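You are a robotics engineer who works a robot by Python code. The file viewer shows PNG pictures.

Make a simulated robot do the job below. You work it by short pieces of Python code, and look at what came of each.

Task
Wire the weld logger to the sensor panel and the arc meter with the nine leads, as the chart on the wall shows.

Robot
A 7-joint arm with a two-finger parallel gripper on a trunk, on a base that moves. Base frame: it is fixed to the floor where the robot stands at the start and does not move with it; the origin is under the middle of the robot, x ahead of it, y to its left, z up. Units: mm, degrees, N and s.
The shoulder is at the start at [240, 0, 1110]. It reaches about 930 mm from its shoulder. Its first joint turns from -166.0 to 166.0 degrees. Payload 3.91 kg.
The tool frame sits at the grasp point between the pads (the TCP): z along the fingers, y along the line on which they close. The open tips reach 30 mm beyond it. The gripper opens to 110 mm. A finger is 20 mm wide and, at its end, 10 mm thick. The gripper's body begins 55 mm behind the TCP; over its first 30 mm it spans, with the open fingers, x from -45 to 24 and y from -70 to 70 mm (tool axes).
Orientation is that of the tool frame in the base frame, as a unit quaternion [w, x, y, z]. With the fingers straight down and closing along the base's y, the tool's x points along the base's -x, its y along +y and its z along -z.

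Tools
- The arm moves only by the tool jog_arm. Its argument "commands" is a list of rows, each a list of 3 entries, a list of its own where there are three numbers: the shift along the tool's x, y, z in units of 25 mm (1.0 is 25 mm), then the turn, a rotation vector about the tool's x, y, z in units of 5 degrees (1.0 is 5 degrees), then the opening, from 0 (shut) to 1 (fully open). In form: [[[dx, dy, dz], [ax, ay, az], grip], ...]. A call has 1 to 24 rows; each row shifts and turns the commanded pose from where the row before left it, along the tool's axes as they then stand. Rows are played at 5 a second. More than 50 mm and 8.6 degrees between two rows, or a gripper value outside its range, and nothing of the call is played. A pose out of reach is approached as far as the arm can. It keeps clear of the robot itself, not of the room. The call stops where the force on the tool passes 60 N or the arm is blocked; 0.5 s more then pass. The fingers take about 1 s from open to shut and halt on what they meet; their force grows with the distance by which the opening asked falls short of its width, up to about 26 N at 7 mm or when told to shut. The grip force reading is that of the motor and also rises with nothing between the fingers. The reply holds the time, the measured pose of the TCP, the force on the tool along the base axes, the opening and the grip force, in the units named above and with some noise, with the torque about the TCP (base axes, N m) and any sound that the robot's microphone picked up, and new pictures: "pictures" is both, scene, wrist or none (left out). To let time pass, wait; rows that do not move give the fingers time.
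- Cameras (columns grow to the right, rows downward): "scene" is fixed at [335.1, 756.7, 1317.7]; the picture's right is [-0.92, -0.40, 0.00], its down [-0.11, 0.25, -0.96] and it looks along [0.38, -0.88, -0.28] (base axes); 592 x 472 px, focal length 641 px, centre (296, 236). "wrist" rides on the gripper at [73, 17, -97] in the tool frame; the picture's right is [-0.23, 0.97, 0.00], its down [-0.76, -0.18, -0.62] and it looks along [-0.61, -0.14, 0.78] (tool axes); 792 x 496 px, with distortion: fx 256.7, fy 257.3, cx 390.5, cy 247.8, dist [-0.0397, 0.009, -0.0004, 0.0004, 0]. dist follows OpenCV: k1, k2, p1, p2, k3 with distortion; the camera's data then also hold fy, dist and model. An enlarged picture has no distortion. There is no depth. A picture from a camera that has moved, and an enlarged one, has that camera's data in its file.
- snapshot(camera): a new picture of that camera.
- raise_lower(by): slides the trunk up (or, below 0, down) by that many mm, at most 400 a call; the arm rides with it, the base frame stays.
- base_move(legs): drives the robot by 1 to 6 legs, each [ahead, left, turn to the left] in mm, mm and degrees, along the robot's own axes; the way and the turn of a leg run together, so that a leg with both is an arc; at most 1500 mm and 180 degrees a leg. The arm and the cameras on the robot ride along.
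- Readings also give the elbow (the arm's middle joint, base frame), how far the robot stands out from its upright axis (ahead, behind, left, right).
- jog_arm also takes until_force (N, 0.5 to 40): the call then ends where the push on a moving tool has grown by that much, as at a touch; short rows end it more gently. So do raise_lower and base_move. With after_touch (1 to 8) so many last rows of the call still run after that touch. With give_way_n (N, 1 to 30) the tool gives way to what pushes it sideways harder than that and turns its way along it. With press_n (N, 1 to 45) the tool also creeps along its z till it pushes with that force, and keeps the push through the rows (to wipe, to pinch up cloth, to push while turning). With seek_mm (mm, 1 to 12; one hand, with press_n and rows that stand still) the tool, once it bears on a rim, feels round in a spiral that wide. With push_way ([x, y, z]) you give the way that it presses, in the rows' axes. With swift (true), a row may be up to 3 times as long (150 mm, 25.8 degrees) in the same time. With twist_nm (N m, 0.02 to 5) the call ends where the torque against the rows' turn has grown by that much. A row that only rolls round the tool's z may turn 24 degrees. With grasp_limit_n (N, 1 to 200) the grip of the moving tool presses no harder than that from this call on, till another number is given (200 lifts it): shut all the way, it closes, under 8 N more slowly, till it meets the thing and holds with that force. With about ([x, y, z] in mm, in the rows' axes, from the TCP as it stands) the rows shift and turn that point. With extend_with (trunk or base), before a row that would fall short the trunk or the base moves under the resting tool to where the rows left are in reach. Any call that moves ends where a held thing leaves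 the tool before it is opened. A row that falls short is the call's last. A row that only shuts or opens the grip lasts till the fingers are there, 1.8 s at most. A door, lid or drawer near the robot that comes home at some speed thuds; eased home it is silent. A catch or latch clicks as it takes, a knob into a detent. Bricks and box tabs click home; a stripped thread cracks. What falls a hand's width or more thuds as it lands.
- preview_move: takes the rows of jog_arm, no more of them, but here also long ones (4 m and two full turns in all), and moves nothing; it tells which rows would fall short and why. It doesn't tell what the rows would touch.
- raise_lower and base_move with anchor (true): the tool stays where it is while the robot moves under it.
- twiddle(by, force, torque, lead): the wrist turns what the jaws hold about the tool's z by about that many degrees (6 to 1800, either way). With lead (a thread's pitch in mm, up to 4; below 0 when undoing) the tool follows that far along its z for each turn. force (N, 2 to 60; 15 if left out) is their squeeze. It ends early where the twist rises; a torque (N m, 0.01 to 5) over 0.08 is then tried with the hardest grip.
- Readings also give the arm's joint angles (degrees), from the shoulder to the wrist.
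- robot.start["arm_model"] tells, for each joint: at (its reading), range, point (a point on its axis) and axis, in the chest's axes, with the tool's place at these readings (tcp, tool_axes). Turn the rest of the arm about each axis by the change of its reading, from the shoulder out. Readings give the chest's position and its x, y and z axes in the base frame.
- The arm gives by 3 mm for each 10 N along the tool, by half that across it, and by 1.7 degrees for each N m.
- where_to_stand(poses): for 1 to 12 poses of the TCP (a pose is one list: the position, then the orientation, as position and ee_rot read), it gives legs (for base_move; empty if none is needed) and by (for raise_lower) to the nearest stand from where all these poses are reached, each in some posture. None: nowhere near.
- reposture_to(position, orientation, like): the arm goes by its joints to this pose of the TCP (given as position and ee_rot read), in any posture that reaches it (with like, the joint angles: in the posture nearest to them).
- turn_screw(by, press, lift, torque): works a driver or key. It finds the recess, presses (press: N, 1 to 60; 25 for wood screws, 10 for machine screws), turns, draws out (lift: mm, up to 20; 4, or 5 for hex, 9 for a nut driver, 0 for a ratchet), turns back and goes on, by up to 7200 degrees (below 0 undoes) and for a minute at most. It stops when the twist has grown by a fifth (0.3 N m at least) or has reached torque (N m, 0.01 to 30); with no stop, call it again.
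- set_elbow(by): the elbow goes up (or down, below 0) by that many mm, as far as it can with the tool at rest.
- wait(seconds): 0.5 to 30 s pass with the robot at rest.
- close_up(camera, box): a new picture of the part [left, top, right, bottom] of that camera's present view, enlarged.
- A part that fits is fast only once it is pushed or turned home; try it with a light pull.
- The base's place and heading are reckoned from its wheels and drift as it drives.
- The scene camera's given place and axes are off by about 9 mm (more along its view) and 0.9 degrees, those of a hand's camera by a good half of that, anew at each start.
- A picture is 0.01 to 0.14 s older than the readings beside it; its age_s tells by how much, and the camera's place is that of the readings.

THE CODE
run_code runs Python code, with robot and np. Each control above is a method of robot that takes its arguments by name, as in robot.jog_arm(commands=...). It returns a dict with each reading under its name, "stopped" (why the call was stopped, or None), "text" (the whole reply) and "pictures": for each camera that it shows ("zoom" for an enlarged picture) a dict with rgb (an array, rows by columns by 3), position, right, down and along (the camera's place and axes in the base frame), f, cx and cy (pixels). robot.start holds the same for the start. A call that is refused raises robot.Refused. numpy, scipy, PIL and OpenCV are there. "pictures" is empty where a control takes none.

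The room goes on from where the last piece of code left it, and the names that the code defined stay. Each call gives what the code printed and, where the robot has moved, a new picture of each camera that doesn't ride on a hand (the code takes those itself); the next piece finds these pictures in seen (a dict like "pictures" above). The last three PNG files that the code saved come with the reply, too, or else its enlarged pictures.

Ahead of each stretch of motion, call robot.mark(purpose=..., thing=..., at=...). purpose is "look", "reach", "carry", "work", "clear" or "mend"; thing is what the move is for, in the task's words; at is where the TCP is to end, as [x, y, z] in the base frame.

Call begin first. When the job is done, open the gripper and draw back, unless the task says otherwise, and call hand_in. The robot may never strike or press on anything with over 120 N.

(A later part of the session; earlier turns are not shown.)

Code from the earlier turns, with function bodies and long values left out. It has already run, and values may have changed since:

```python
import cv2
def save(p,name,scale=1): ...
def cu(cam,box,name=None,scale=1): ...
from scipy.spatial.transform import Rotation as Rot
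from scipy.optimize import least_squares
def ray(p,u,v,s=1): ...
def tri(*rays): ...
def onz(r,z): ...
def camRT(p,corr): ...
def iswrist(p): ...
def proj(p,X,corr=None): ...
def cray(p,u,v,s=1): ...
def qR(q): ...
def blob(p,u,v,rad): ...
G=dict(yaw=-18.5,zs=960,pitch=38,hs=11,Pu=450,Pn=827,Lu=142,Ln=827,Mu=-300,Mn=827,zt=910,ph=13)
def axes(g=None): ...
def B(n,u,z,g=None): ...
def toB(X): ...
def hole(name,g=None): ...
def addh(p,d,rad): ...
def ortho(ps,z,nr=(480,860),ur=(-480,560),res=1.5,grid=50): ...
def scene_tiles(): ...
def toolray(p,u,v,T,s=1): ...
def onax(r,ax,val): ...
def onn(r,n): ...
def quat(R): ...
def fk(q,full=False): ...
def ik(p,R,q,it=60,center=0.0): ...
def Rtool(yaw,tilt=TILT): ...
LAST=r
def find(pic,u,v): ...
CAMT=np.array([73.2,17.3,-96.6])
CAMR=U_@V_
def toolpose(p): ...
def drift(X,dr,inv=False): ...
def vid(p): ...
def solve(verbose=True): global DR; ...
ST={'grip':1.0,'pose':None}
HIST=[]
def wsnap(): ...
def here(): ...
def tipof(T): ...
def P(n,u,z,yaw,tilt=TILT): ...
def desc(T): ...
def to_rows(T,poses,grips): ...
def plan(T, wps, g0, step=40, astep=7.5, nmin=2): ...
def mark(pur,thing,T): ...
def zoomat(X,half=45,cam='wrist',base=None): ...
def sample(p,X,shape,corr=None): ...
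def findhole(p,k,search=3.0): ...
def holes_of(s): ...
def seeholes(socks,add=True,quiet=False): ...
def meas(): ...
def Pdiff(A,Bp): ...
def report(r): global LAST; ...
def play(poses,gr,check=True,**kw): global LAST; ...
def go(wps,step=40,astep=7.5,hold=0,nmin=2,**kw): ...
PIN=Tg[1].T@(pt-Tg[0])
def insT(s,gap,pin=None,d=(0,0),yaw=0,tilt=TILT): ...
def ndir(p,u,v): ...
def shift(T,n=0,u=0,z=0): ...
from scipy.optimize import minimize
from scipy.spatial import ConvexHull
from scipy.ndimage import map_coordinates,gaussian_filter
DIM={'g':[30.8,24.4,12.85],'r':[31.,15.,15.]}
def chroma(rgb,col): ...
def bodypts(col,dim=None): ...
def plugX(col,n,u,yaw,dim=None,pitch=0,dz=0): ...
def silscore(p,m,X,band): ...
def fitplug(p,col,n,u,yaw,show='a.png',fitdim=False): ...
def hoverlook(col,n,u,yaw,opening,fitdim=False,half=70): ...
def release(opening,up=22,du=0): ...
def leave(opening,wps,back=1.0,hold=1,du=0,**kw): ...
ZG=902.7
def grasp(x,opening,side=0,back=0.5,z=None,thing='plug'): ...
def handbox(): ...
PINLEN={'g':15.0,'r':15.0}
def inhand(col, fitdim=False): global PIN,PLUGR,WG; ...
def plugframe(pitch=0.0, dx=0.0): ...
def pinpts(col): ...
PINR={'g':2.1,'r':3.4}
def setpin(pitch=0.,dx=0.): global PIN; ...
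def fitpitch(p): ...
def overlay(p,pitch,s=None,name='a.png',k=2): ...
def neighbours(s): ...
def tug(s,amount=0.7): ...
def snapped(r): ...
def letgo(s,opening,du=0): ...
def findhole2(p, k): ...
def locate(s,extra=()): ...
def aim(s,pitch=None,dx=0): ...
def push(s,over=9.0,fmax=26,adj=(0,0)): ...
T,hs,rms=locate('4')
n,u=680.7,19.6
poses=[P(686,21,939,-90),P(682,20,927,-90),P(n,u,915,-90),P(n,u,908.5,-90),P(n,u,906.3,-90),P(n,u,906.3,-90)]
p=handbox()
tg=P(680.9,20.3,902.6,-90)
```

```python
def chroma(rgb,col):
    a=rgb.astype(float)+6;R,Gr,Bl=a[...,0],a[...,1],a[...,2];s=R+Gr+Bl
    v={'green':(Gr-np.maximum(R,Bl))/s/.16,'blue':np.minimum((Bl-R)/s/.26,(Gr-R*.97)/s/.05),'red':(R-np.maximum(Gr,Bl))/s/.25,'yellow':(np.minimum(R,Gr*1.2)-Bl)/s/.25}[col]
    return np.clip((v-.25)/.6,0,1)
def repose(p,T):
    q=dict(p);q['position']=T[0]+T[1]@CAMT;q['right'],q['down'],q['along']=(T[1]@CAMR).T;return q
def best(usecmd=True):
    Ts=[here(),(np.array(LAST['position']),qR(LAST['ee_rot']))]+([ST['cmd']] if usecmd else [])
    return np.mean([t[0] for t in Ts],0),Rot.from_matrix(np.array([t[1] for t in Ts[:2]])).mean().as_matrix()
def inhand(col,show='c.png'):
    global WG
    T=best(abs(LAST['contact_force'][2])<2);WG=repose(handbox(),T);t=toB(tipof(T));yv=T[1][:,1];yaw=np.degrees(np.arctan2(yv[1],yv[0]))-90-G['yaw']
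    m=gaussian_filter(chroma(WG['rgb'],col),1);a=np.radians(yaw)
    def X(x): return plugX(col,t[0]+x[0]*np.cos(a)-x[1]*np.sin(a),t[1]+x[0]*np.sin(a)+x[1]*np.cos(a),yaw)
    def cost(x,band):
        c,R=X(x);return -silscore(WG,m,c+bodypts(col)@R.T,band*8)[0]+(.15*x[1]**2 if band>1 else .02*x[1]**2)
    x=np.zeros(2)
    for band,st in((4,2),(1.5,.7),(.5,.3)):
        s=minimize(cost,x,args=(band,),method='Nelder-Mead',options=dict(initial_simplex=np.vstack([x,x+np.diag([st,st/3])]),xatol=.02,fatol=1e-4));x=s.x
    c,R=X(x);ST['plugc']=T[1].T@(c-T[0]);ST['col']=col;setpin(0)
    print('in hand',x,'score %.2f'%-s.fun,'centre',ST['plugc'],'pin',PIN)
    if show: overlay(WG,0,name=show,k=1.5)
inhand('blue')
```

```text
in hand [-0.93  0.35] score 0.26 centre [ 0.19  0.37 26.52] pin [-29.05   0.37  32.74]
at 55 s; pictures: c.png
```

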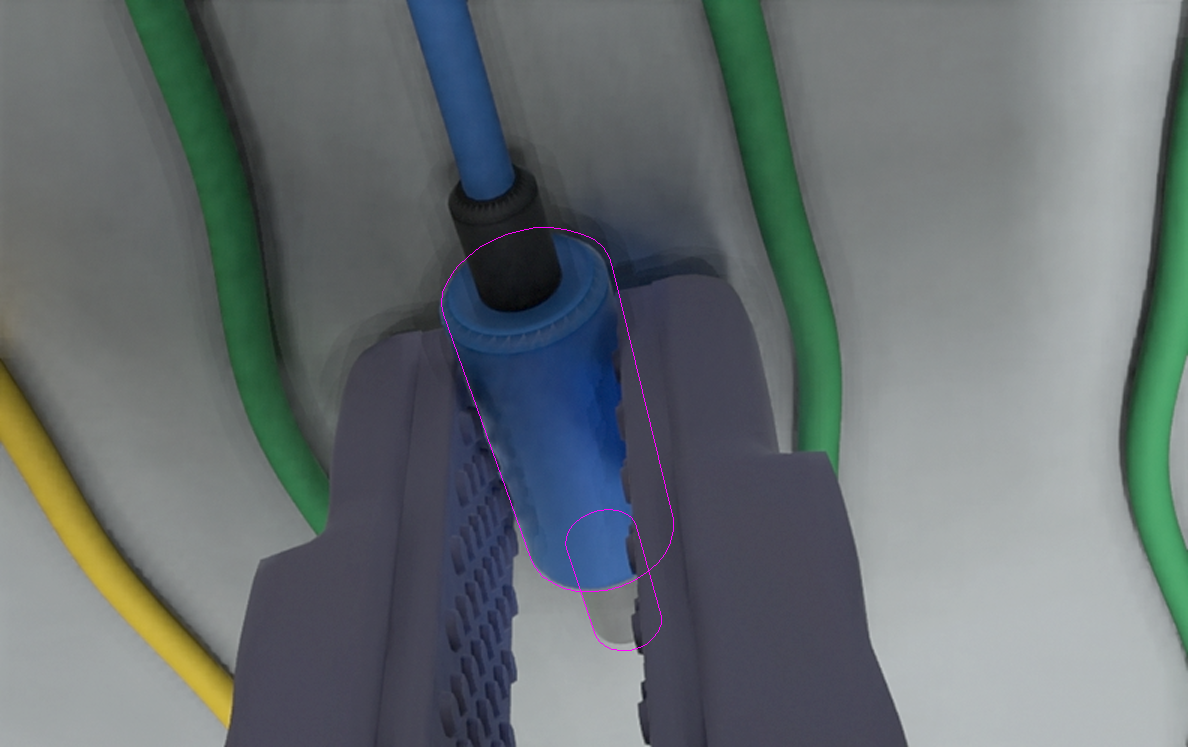

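```python
tg=insT('MA',9);mark('carry','blue lead, right plug to arc meter AMPS',tg)
r=go([(P(682,0,932,-90),0),(P(686,-150,955,-90),0),(P(694,-340,960,-82),0),(P(730,-410,962,-45),0),(P(778,-391,951,-8),0),(tg,0)],hold=1,step=42)
e=aim('MA')
w=wsnap();save(w,'b.png',2)
p=cu('scene',[300,200,540,340],'c.png',2)
```

```text
t 59.4 tip n 799.7 u -385.1 z 948.5 yaw 0.21 tilt 12.21 roll 0.03 | cam-cmd [ 1.18 -0.31  1.88  0.03 -0.21  0.21] pos-cmd [ 1.74 -0.73  1.03] 
    F nuz [ 0.19  0.06 -0.8 ] M [ 0.    0.   -0.02] open 12.1 gf 25.9 | q [  5 101  95  71 -90 -86 -76] elbow [ 622.  -46. 1179.]  
pitch [(-1.25, 0.155), (7.75, 0.072), (5.5, 0.061)] -> -1.25 | holes ['MG', 'MV'] rms 0.01 loc-cam [ 0.7  -0.47  0.23 -0.01 -0.02 -0.02] loc-cmd [ 1.88 -0.79  2.11  0.03 -0.22  0.19] 
 gap,du,dz [ 7.14  0.69 -1.54]
at 59 s; pictures: scene, a.png, b.png, c.png
```

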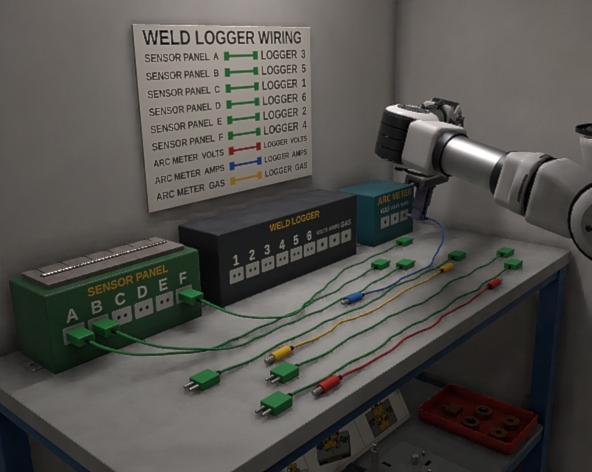

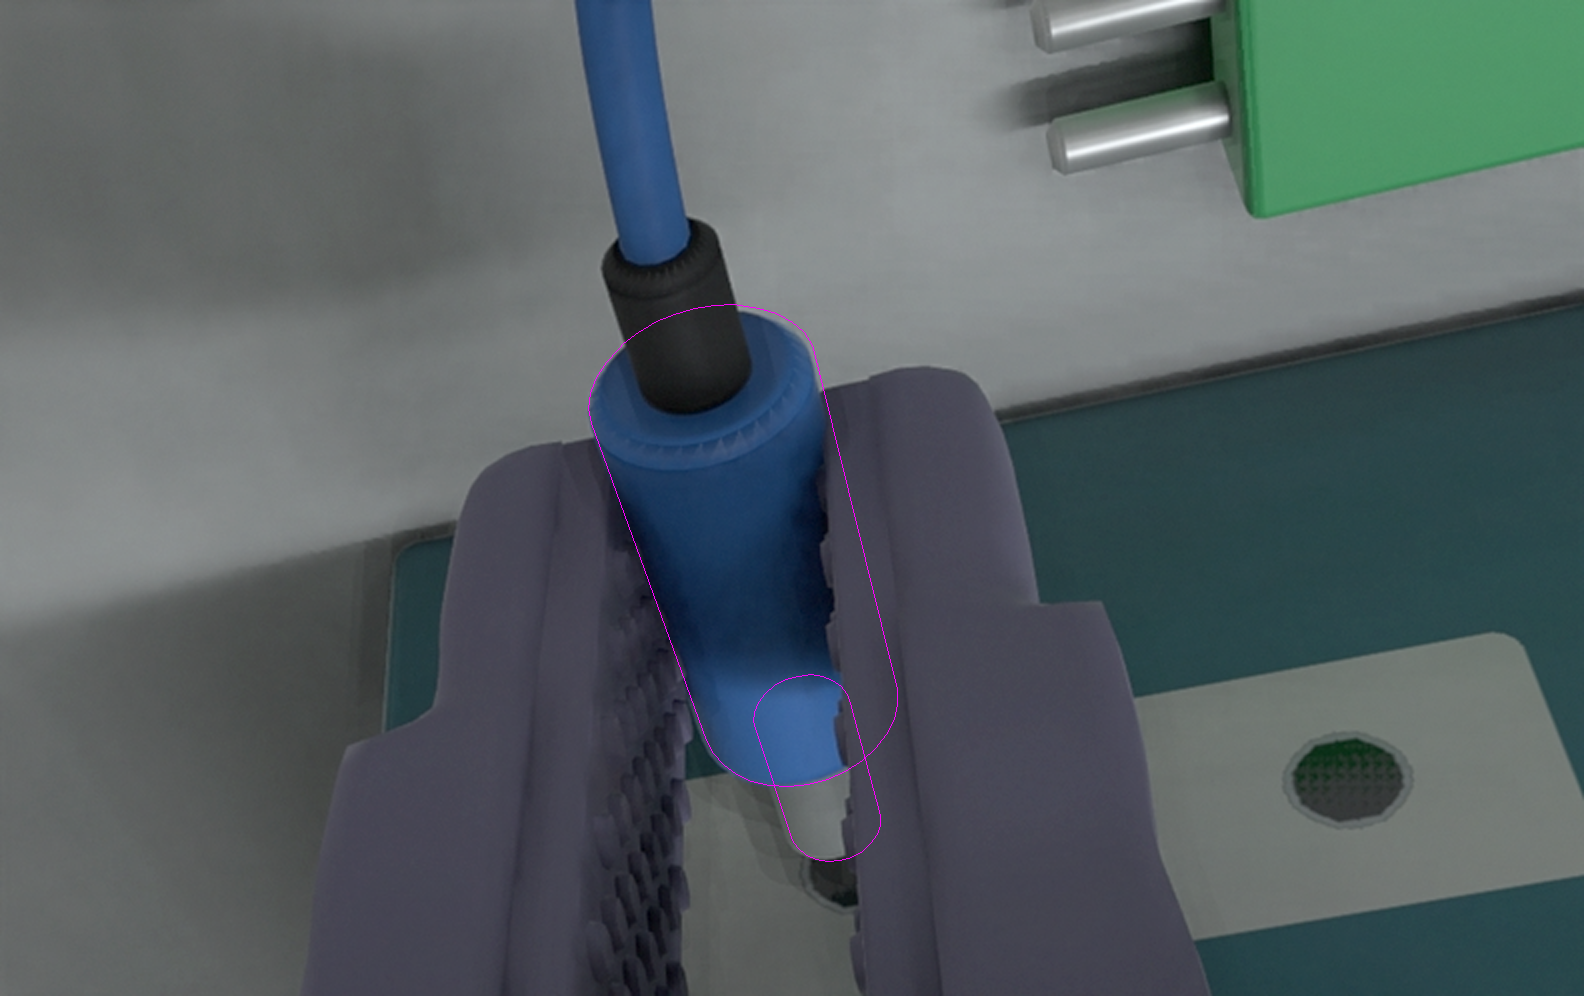

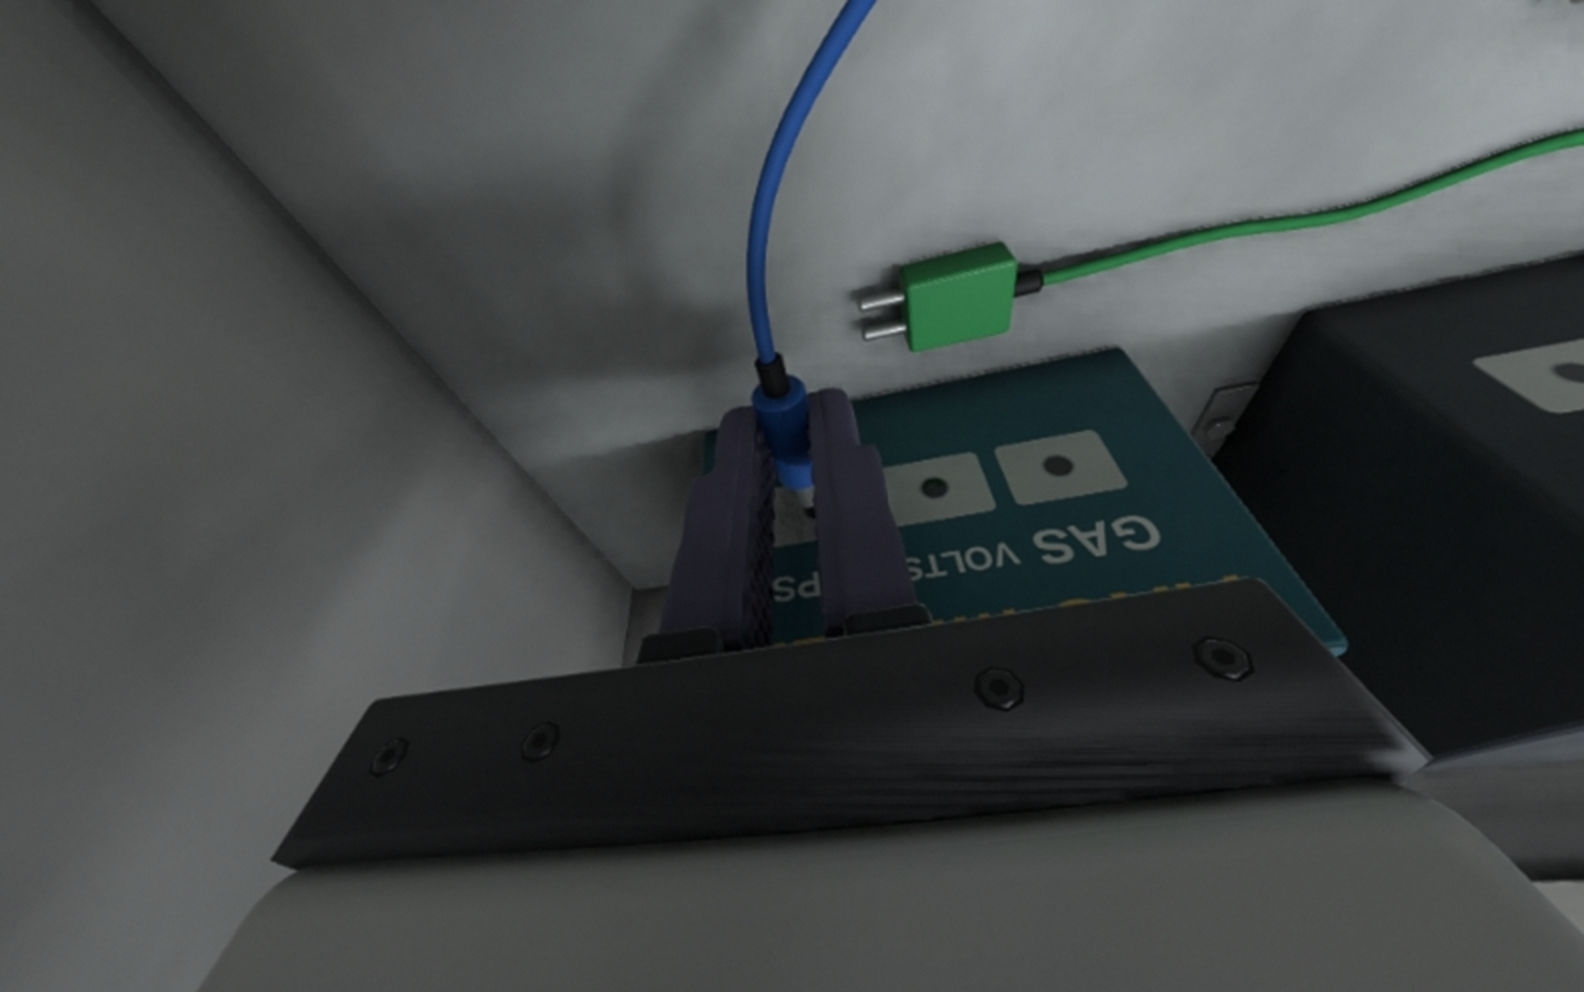

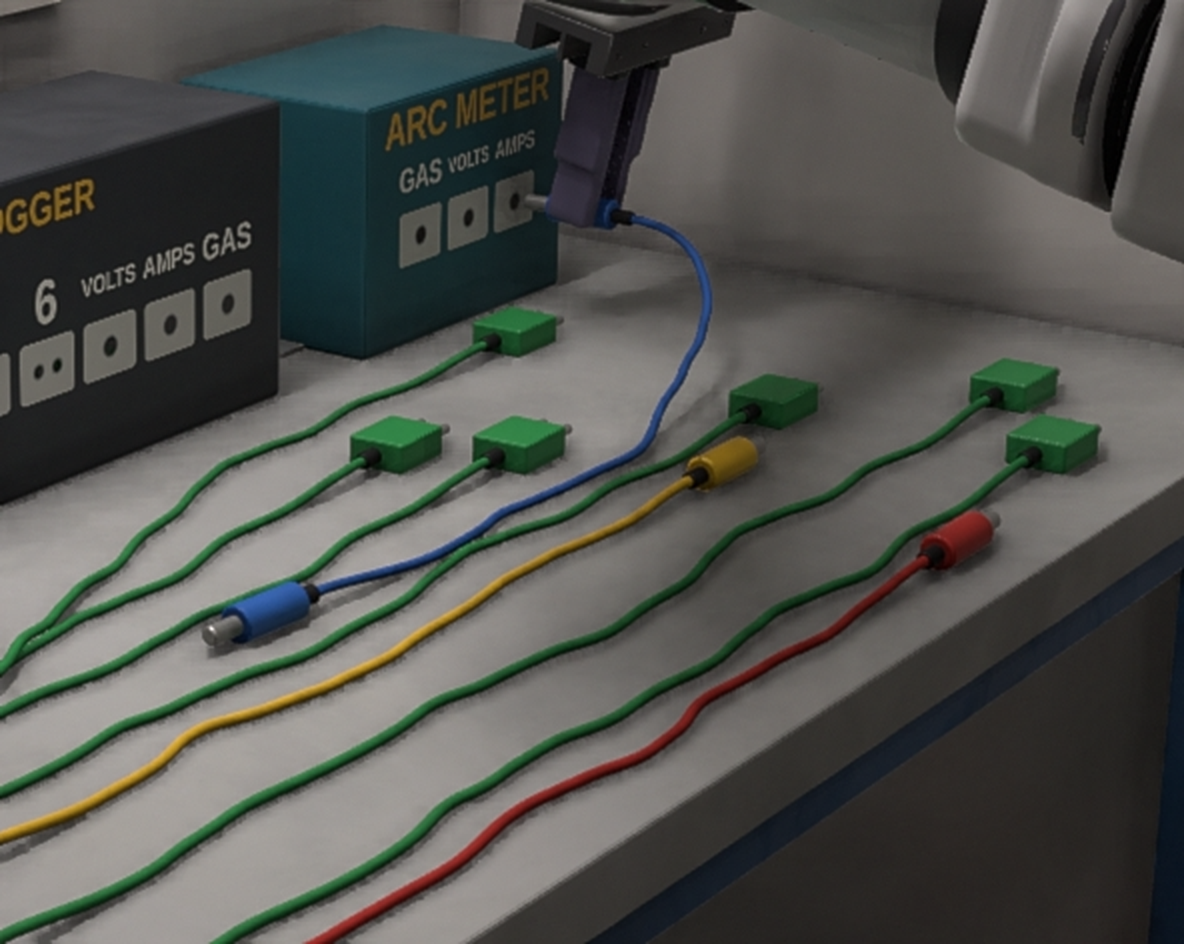

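```python
def sidecheck(s,name='a.png'):
    p=zoomat(hole(s)-axes()[0]*12,half=20,cam='scene');T=ST['loc'];c,R=plugframe(ST['pitch']);k=2
    im=cv2.resize(np.uint8(255*(p['rgb']/255.)**.7),None,fx=k,fy=k,interpolation=cv2.INTER_CUBIC)
    for pts in pinpts(ST['col'])+[bodypts(ST['col'])]:
        uv=proj(p,T[0]+(c+pts@R.T)@T[1].T);cv2.polylines(im,[np.int32(uv[ConvexHull(uv).vertices]*k)],True,(255,0,255),1)
    for h in holes_of(s): cv2.circle(im,tuple(np.int32(proj(p,hole(h))*k)),3,(255,255,0),-1)
    save(im,name);print('px/mm',p['f']*k/np.linalg.norm(hole(s)-p['position']))
sidecheck('MA')
```

```text
px/mm 10.289615269066736
at 59 s; pictures: a.png
```

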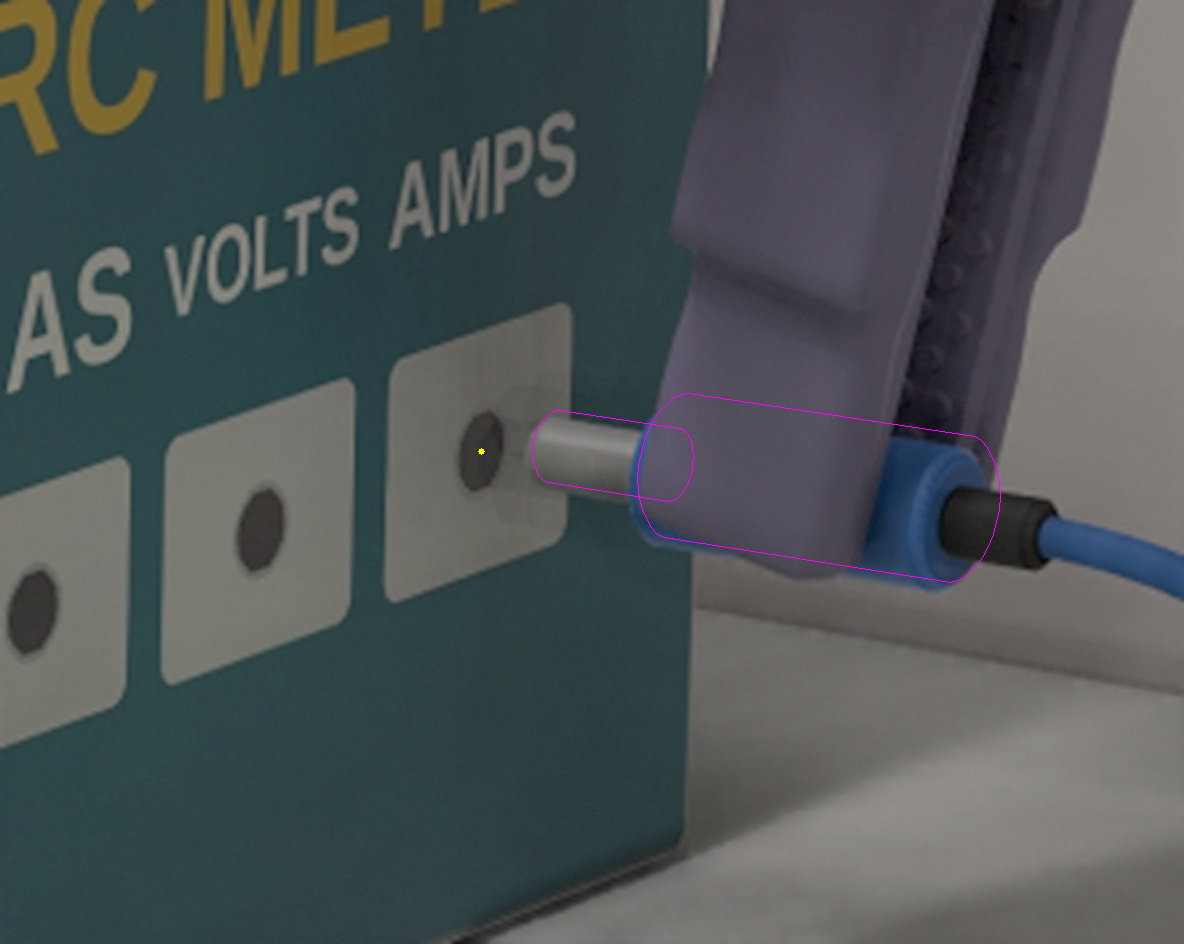

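```python
r=push('MA',adj=(0,0.4))
if snapped(r): r=tug('MA',1.0)
p=zoomat(hole('MA')-axes()[0]*12,half=20,cam='scene');save(p,'a.png',1.5)
```

```text
t 61.3 tip n 820.1 u -384.1 z 949.0 yaw 0.31 tilt 11.12 roll 0.66 | cam-cmd [-9.79  0.37  2.43  0.65  0.88  0.31] pos-cmd [-9.37 -0.34  2.2 ] 
    F nuz [-22.22   9.33  -0.3 ] M [0.23 0.48 0.21] open 12.1 gf 26.0 | q [  7 100  96  63 -91 -86 -70] elbow [ 620.  -63. 1174.]  ['heard: snap']
pin depth 12.9
t 62.2 tip n 820.4 u -384.6 z 947.1 yaw 0.36 tilt 12.21 roll 0.22 | cam-cmd [ 1.33 -0.16  0.52  0.22 -0.21  0.36] pos-cmd [1.65 0.48 0.02] 
    F nuz [-0.24  2.34  0.4 ] M [0.09 0.03 0.09] open 12.1 gf 25.8 | q [  6 100  96  65 -90 -85 -72] elbow [ 619.  -55. 1177.]  ['mean force: [-0.59, 3.44, -0.32]']
moved back -0.2
at 62 s; pictures: scene, a.png
```

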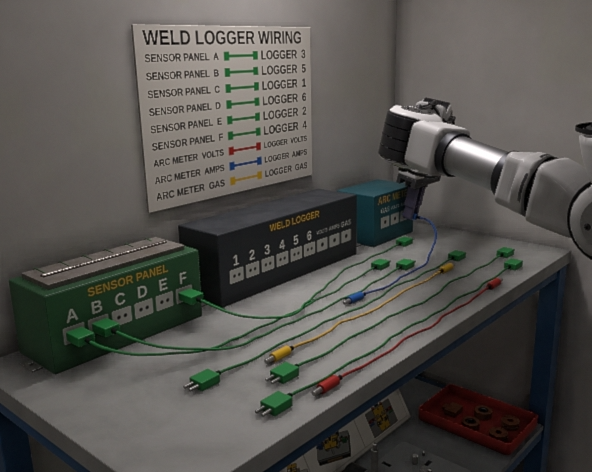

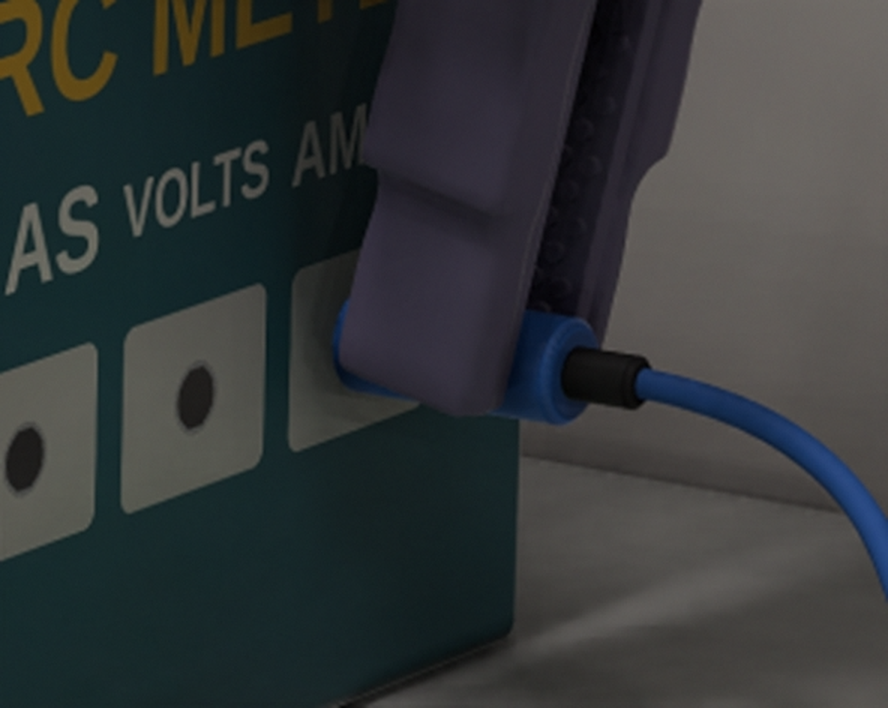

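```python
c=ST['cmd'];t=shift(c,n=-1.9,u=.5)
mark('work','light pull on the blue plug in arc meter AMPS',t)
r=play([t,t],[0,0])
def themap(name='a.png',z=None):
    global TILES
    TILES=[robot.snapshot(camera='scene')['pictures']['scene']]+[cu('scene',b) for b in ([0,290,200,450],[150,270,330,414],[250,250,410,378],[350,215,530,359],[330,215,450,311])]
    save(ortho(TILES,z or G['zt']+5),name)
themap()
for nm,col,n,u,y in [('G1R','green',797,-327,-90),('G2R','green',749,-175,-90),('G3R','green',712,-205,-90),('G4R','green',661,-308,-90),('BL','blue',688,-5,90),('G4L','green',661,356,90)]:
    p=zoomat(B(n,u,906),half=22,cam='scene');print(nm,end=' ');fitplug(p,col,n,u,y,show=None)
```

```text
t 62.7 tip n 820.1 u -384.5 z 948.1 yaw 0.33 tilt 12.69 roll 0.15 | cam-cmd [ 2.99 -0.57  1.57  0.15 -0.69  0.33] pos-cmd [ 3.58 -0.08 -0.23] 
    F nuz [ 6.39  0.73 -0.8 ] M [ 0.08 -0.14  0.05] open 12.1 gf 26.2 | q [  6 100  96  66 -90 -85 -72] elbow [ 621.  -56. 1176.]  
G1R plug green [ 800.56 -330.92  -88.36] score 0.73
G2R plug green [ 752.12 -168.88  -85.66] score 0.73
G3R plug green [ 713.78 -199.07  -86.64] score 0.73
G4R plug green [ 662.38 -311.51  -89.1 ] score 0.71
BL plug blue [682.69   5.27  86.91] score 0.73
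G4L plug green [662.49 357.38  90.89] score 0.73
at 63 s; pictures: scene, a.png
```

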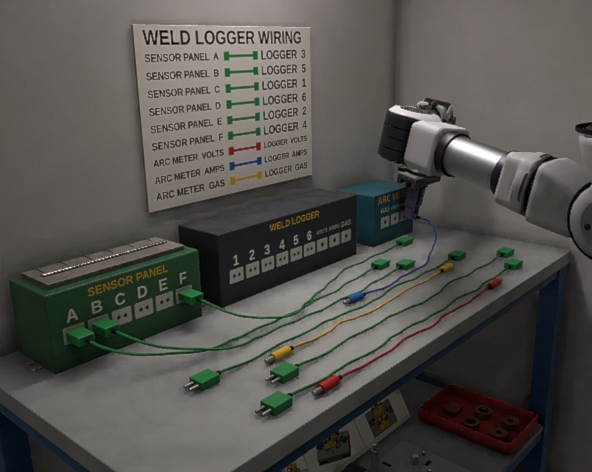

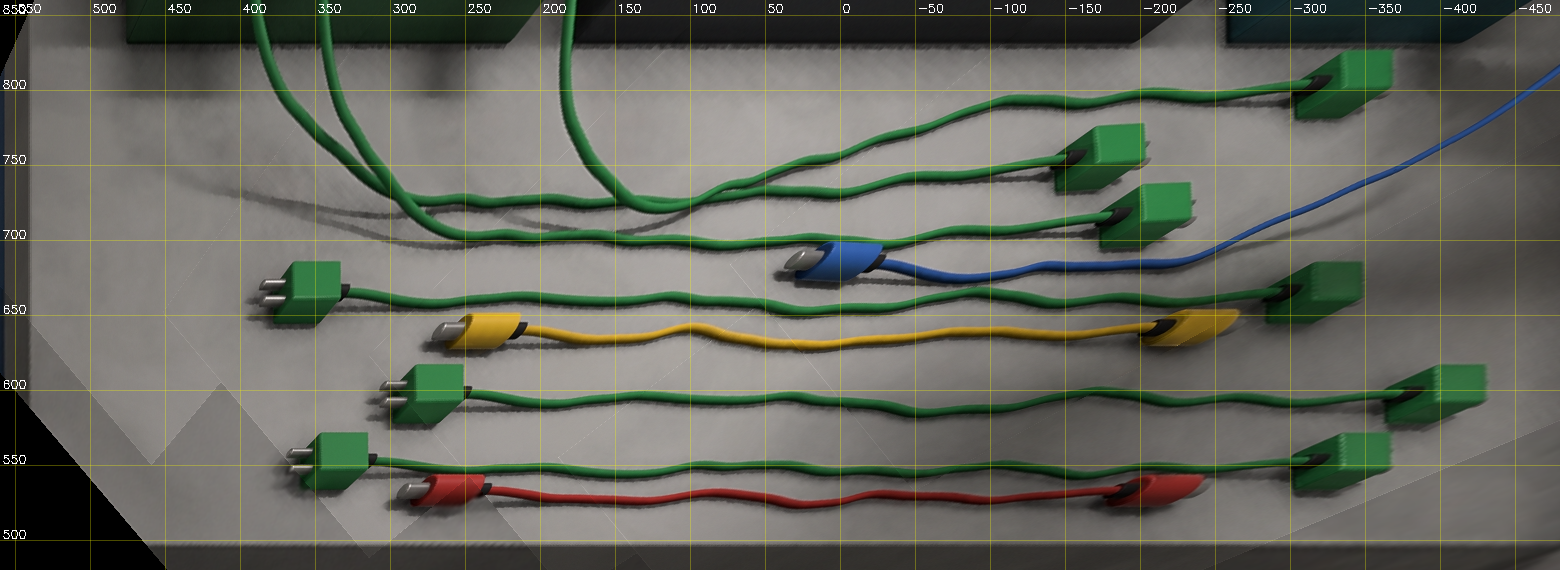

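```python
print('wall foot',[toB(onz(cray(w,u,v,2),G['zt']))[:2] for u,v in[(300,240),(525,470)]])
r=letgo('MA',25)
tg=P(684,-432,904.5,-45);mark('work','blue lead: draw its free end clear of the green sockets',tg)
r=go([(P(798,-385,940,0),25),(P(770,-392,925,-5),25),(P(735,-415,909,-25),25),(tg,25)],step=25,astep=7)
themap();save(wsnap(),'b.png',1.5)
```

```text
wall foot [array([ 735.76, -511.53]), array([ 838.61, -507.38])]
t 63.8 tip n 819.9 u -385.1 z 947.8 yaw 0.37 tilt 12.33 roll -0.16 | cam-cmd [ 1.77 -1.14  1.24 -0.16 -0.33  0.37] pos-cmd [ 2.04 -1.81  1.83] 
    F nuz [0.28 0.09 0.6 ] M [ 0.    0.   -0.01] open 24.7 gf 0.0 | q [  6 100  96  66 -90 -85 -72] elbow [ 621.  -56. 1177.]  
t 66.0 tip n 686.5 u -432.0 z 904.7 yaw -44.82 tilt 12.08 roll 0.27 | cam-cmd [ 2.5  -0.01  0.24  0.13 -0.24  0.18] pos-cmd [3.42 0.   1.66] 
    F nuz [ 1.39  0.25 -0.7 ] M [-0.01 -0.03 -0.03] open 25.2 gf 0.7 | q [  3  98  94  89 -89 -78 -48] elbow [ 623.  -37. 1153.]
at 66 s; pictures: scene, a.png, b.png
```

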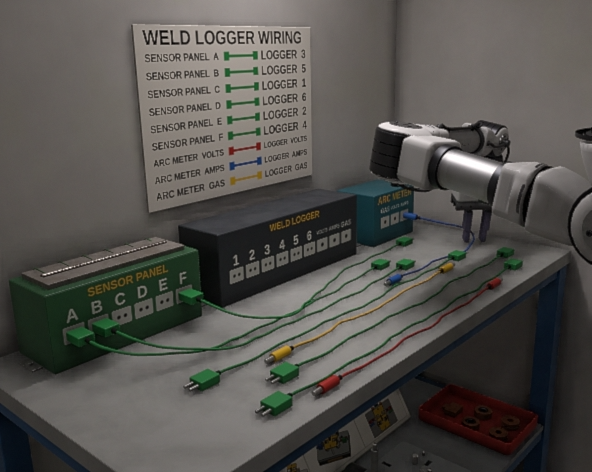

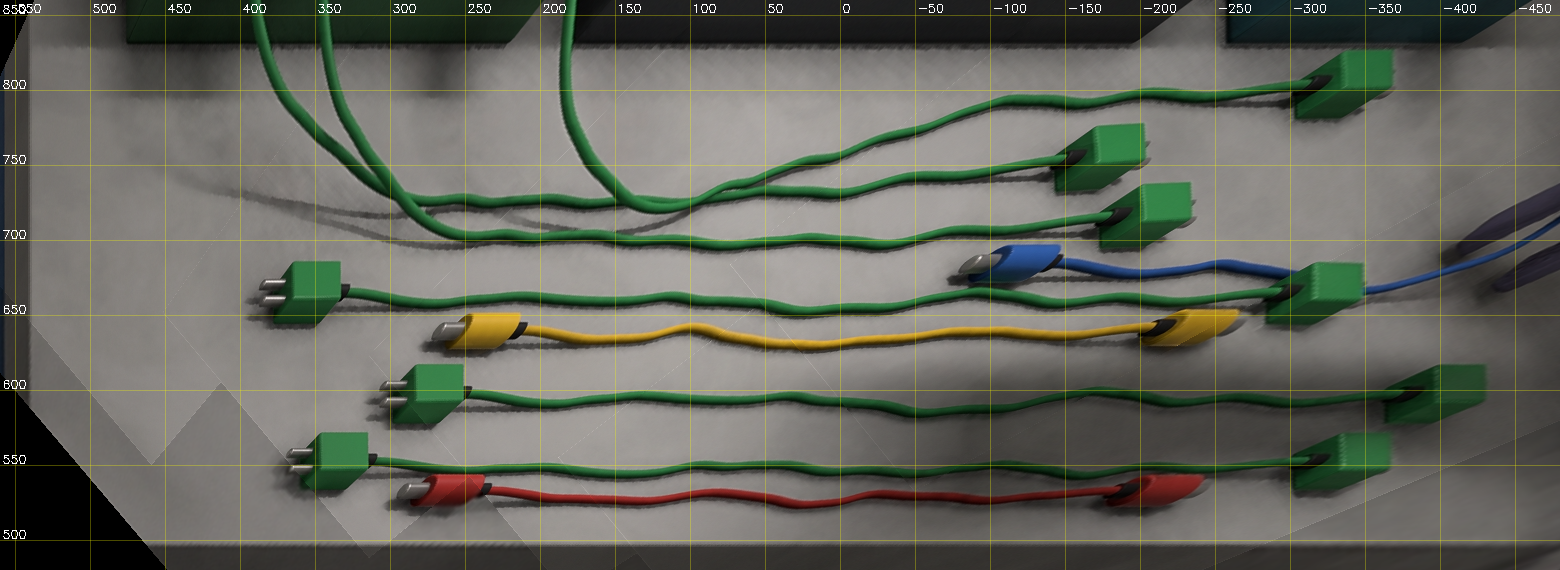

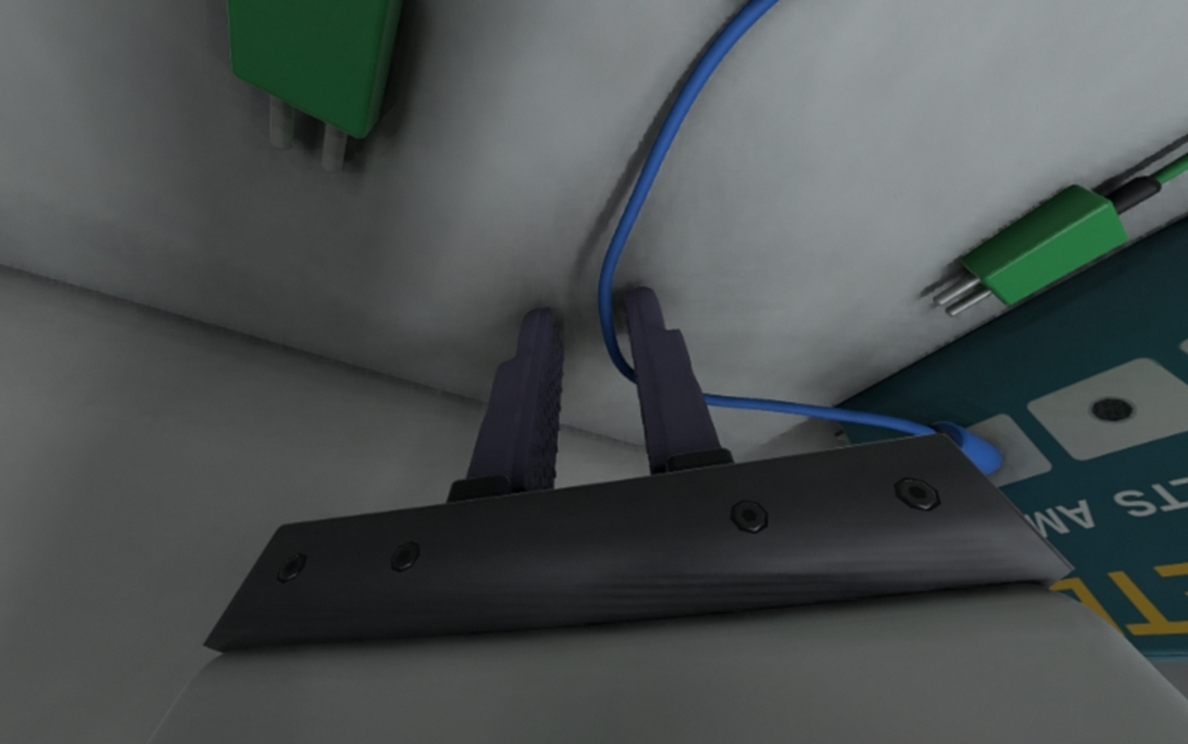

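```python
H0=[0]
def resync(apply=True):
    hs=[h for h in HIST[H0[0]:] if 'cmd' in h and np.linalg.norm(h['contact_force'])<1.7]
    c0=np.mean([h['cmd'][0] for h in hs],0)
    def f(x):
        D=Rot.from_rotvec(np.radians(x[3:]));out=[]
        for h in hs:
            p=D.apply(h['cmd'][0]-c0)+c0+x[:3];R=D.as_matrix()@h['cmd'][1]
            out+=[((h['cam'][0]+h['position'])/2-p)/.8,np.degrees(Rot.from_matrix(h['cam'][1]@R.T).as_rotvec())/.2]
        return np.r_[np.concatenate(out),x/[3,3,3,.3,.3,.3]]
    s=least_squares(f,np.zeros(6));x=s.x;print('offset',toB(x[:3]),toB(x[3:]),'n',len(hs),'rms',np.sqrt(np.mean(s.fun**2)))
    if apply:
        D=Rot.from_rotvec(np.radians(x[3:]));tr=lambda T:(D.apply(T[0]-c0)+c0+x[:3],D.as_matrix()@T[1])
        for h in HIST[H0[0]:]:
            if 'cmd' in h: h['cmd']=tr(h['cmd'])
        ST['cmd']=tr(ST['cmd'])
resync()
c=ST['cmd'];tg=P(752,-169,942,-86)
mark('reach','second green lead, right plug',tg)
r=go([(shift(c,n=2,u=3,z=50),28),(P(735,-260,975,-75),33),(P(751,-173,962,-86),33),(tg,33)],hold=1)
x=hoverlook('green',752,-169,-86,33,half=80)
themap('b.png')
```

```text
offset [ 0.27 -0.8   0.69] [-0.06 -0.21  0.15] n 16 rms 0.835524605095182
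t 68.3 tip n 751.5 u -169.4 z 944.3 yaw -86.31 tilt 12.23 roll 0.14 | cam-cmd [-0.53 -0.42  2.34 -0.22 -0.16 -0.31] pos-cmd [ 0.48 -0.82  0.27] 
    F nuz [ 0.28  0.09 -1.  ] M [0.01 0.   0.02] open 32.8 gf 0.0 | q [-36  93  83 104 -98 -84  18] elbow [ 581.  197. 1134.]  
plug green [ 750.99 -168.94  -86.57] score 0.75
at 68 s; pictures: scene, a.png, b.png
```

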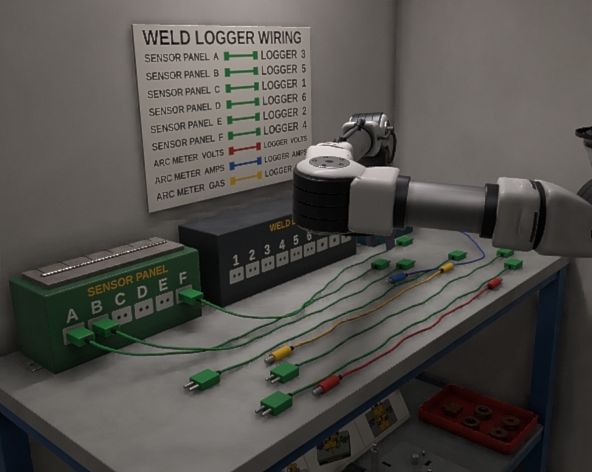

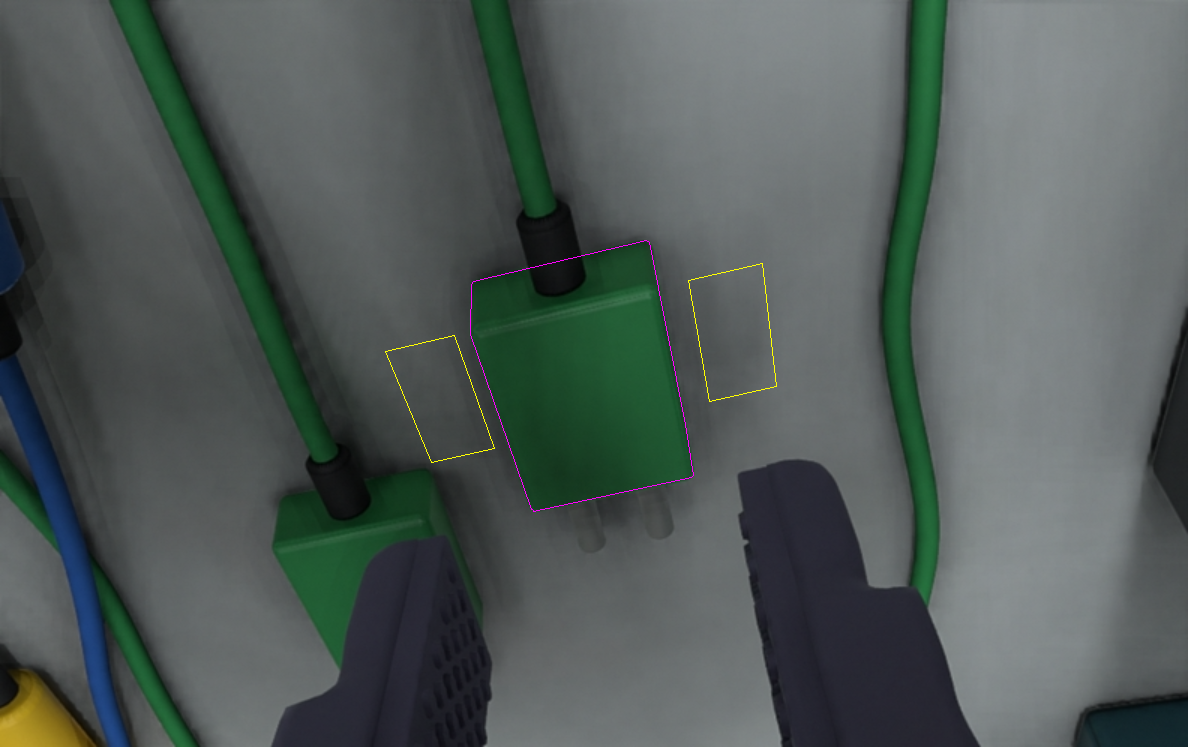

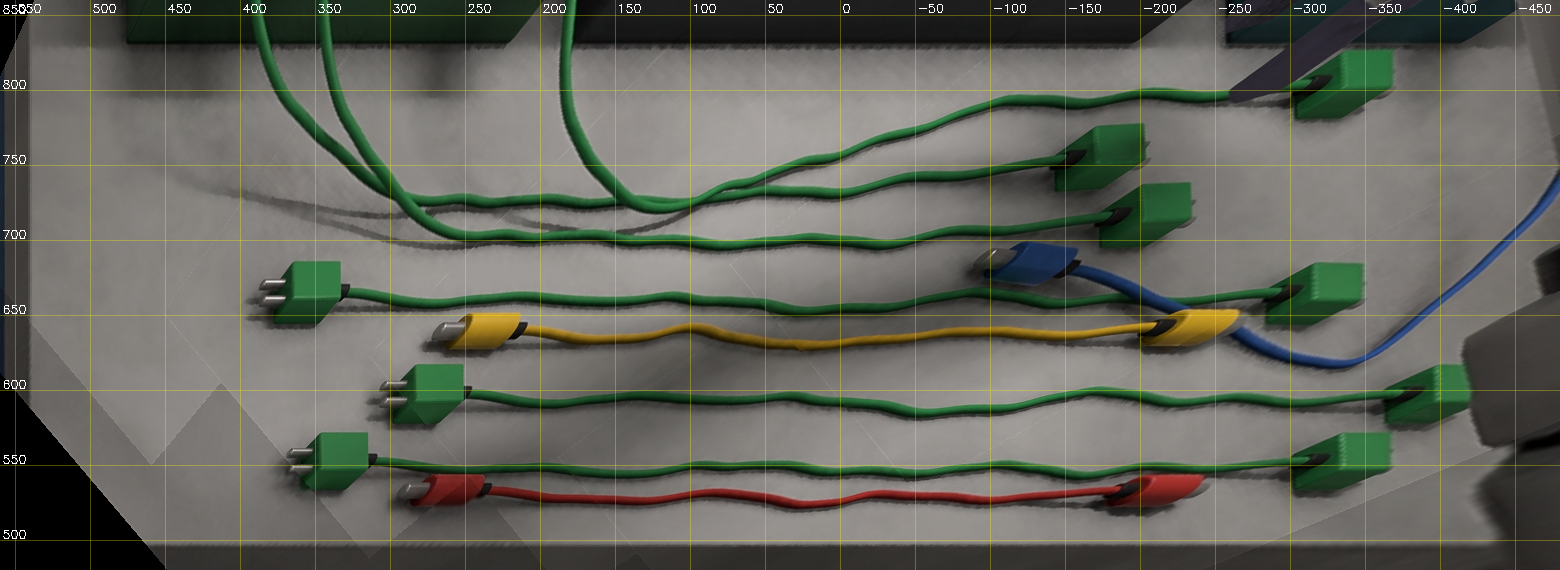

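```python
r=grasp(x,32,side=0.5,back=1.0,thing='green lead from A, right plug')
inhand('green')
assert 23<r['opening']<25
setpin(0.5)
tg=insT('3',8);mark('carry','green lead from A to logger 3',tg)
r=go([(P(750,-165,932,-86),0),(P(754,-85,995,-66),0),(P(765,38,998,-26),0),(P(783,61,960,-3),0),(tg,0)],hold=1)
e=aim('3')
save(wsnap(),'b.png',1.5)
```

```text
t 70.5 tip n 750.4 u -168.0 z 903.2 yaw -86.70 tilt 11.99 roll 0.09 | cam-cmd [-1.03 -0.13  0.53  0.02 -0.09 -0.13] pos-cmd [-0.87 -0.56  0.26] 
    F nuz [-0.38  0.19  0.6 ] M [-0.01  0.02  0.02] open 23.9 gf 26.3 | q [-36  90  87 105 -94 -81  19] elbow [ 582.  202. 1115.]  
in hand [ 0.36 -0.01] score 0.60 centre [-1.02 -0.01 26.96] pin [-30.9   -0.01  33.31]
t 73.7 tip n 797.6 u 61.7 z 946.5 yaw -0.19 tilt 12.17 roll 0.29 | cam-cmd [-0.01  1.95 -0.06  0.29 -0.17 -0.19] pos-cmd [-0.14  2.45 -0.89] 
    F nuz [0.03 0.54 0.6 ] M [-0.01 -0.    0.  ] open 24.1 gf 26.4 | q [-60 100  87 107 -91 -82 -48] elbow [ 481.  302. 1173.]  
pitch [(-0.75, 0.166), (4.0, 0.135), (-4.75, 0.024)] -> -0.75 | holes ['1l', '1r', '2l', '3l', '3r', '5l', '5r', '6l', '6r', 'LV', 'LA'] rms 0.02 loc-cam [-0.09 -0.69  0.16 -0.11  0.   -0.01] loc-cmd [-0.1   1.26  0.09  0.18 -0.17 -0.21] 
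 gap,du,dz [ 8.15 -1.14  0.51]
at 74 s; pictures: scene, c.png, a.png, b.png
```

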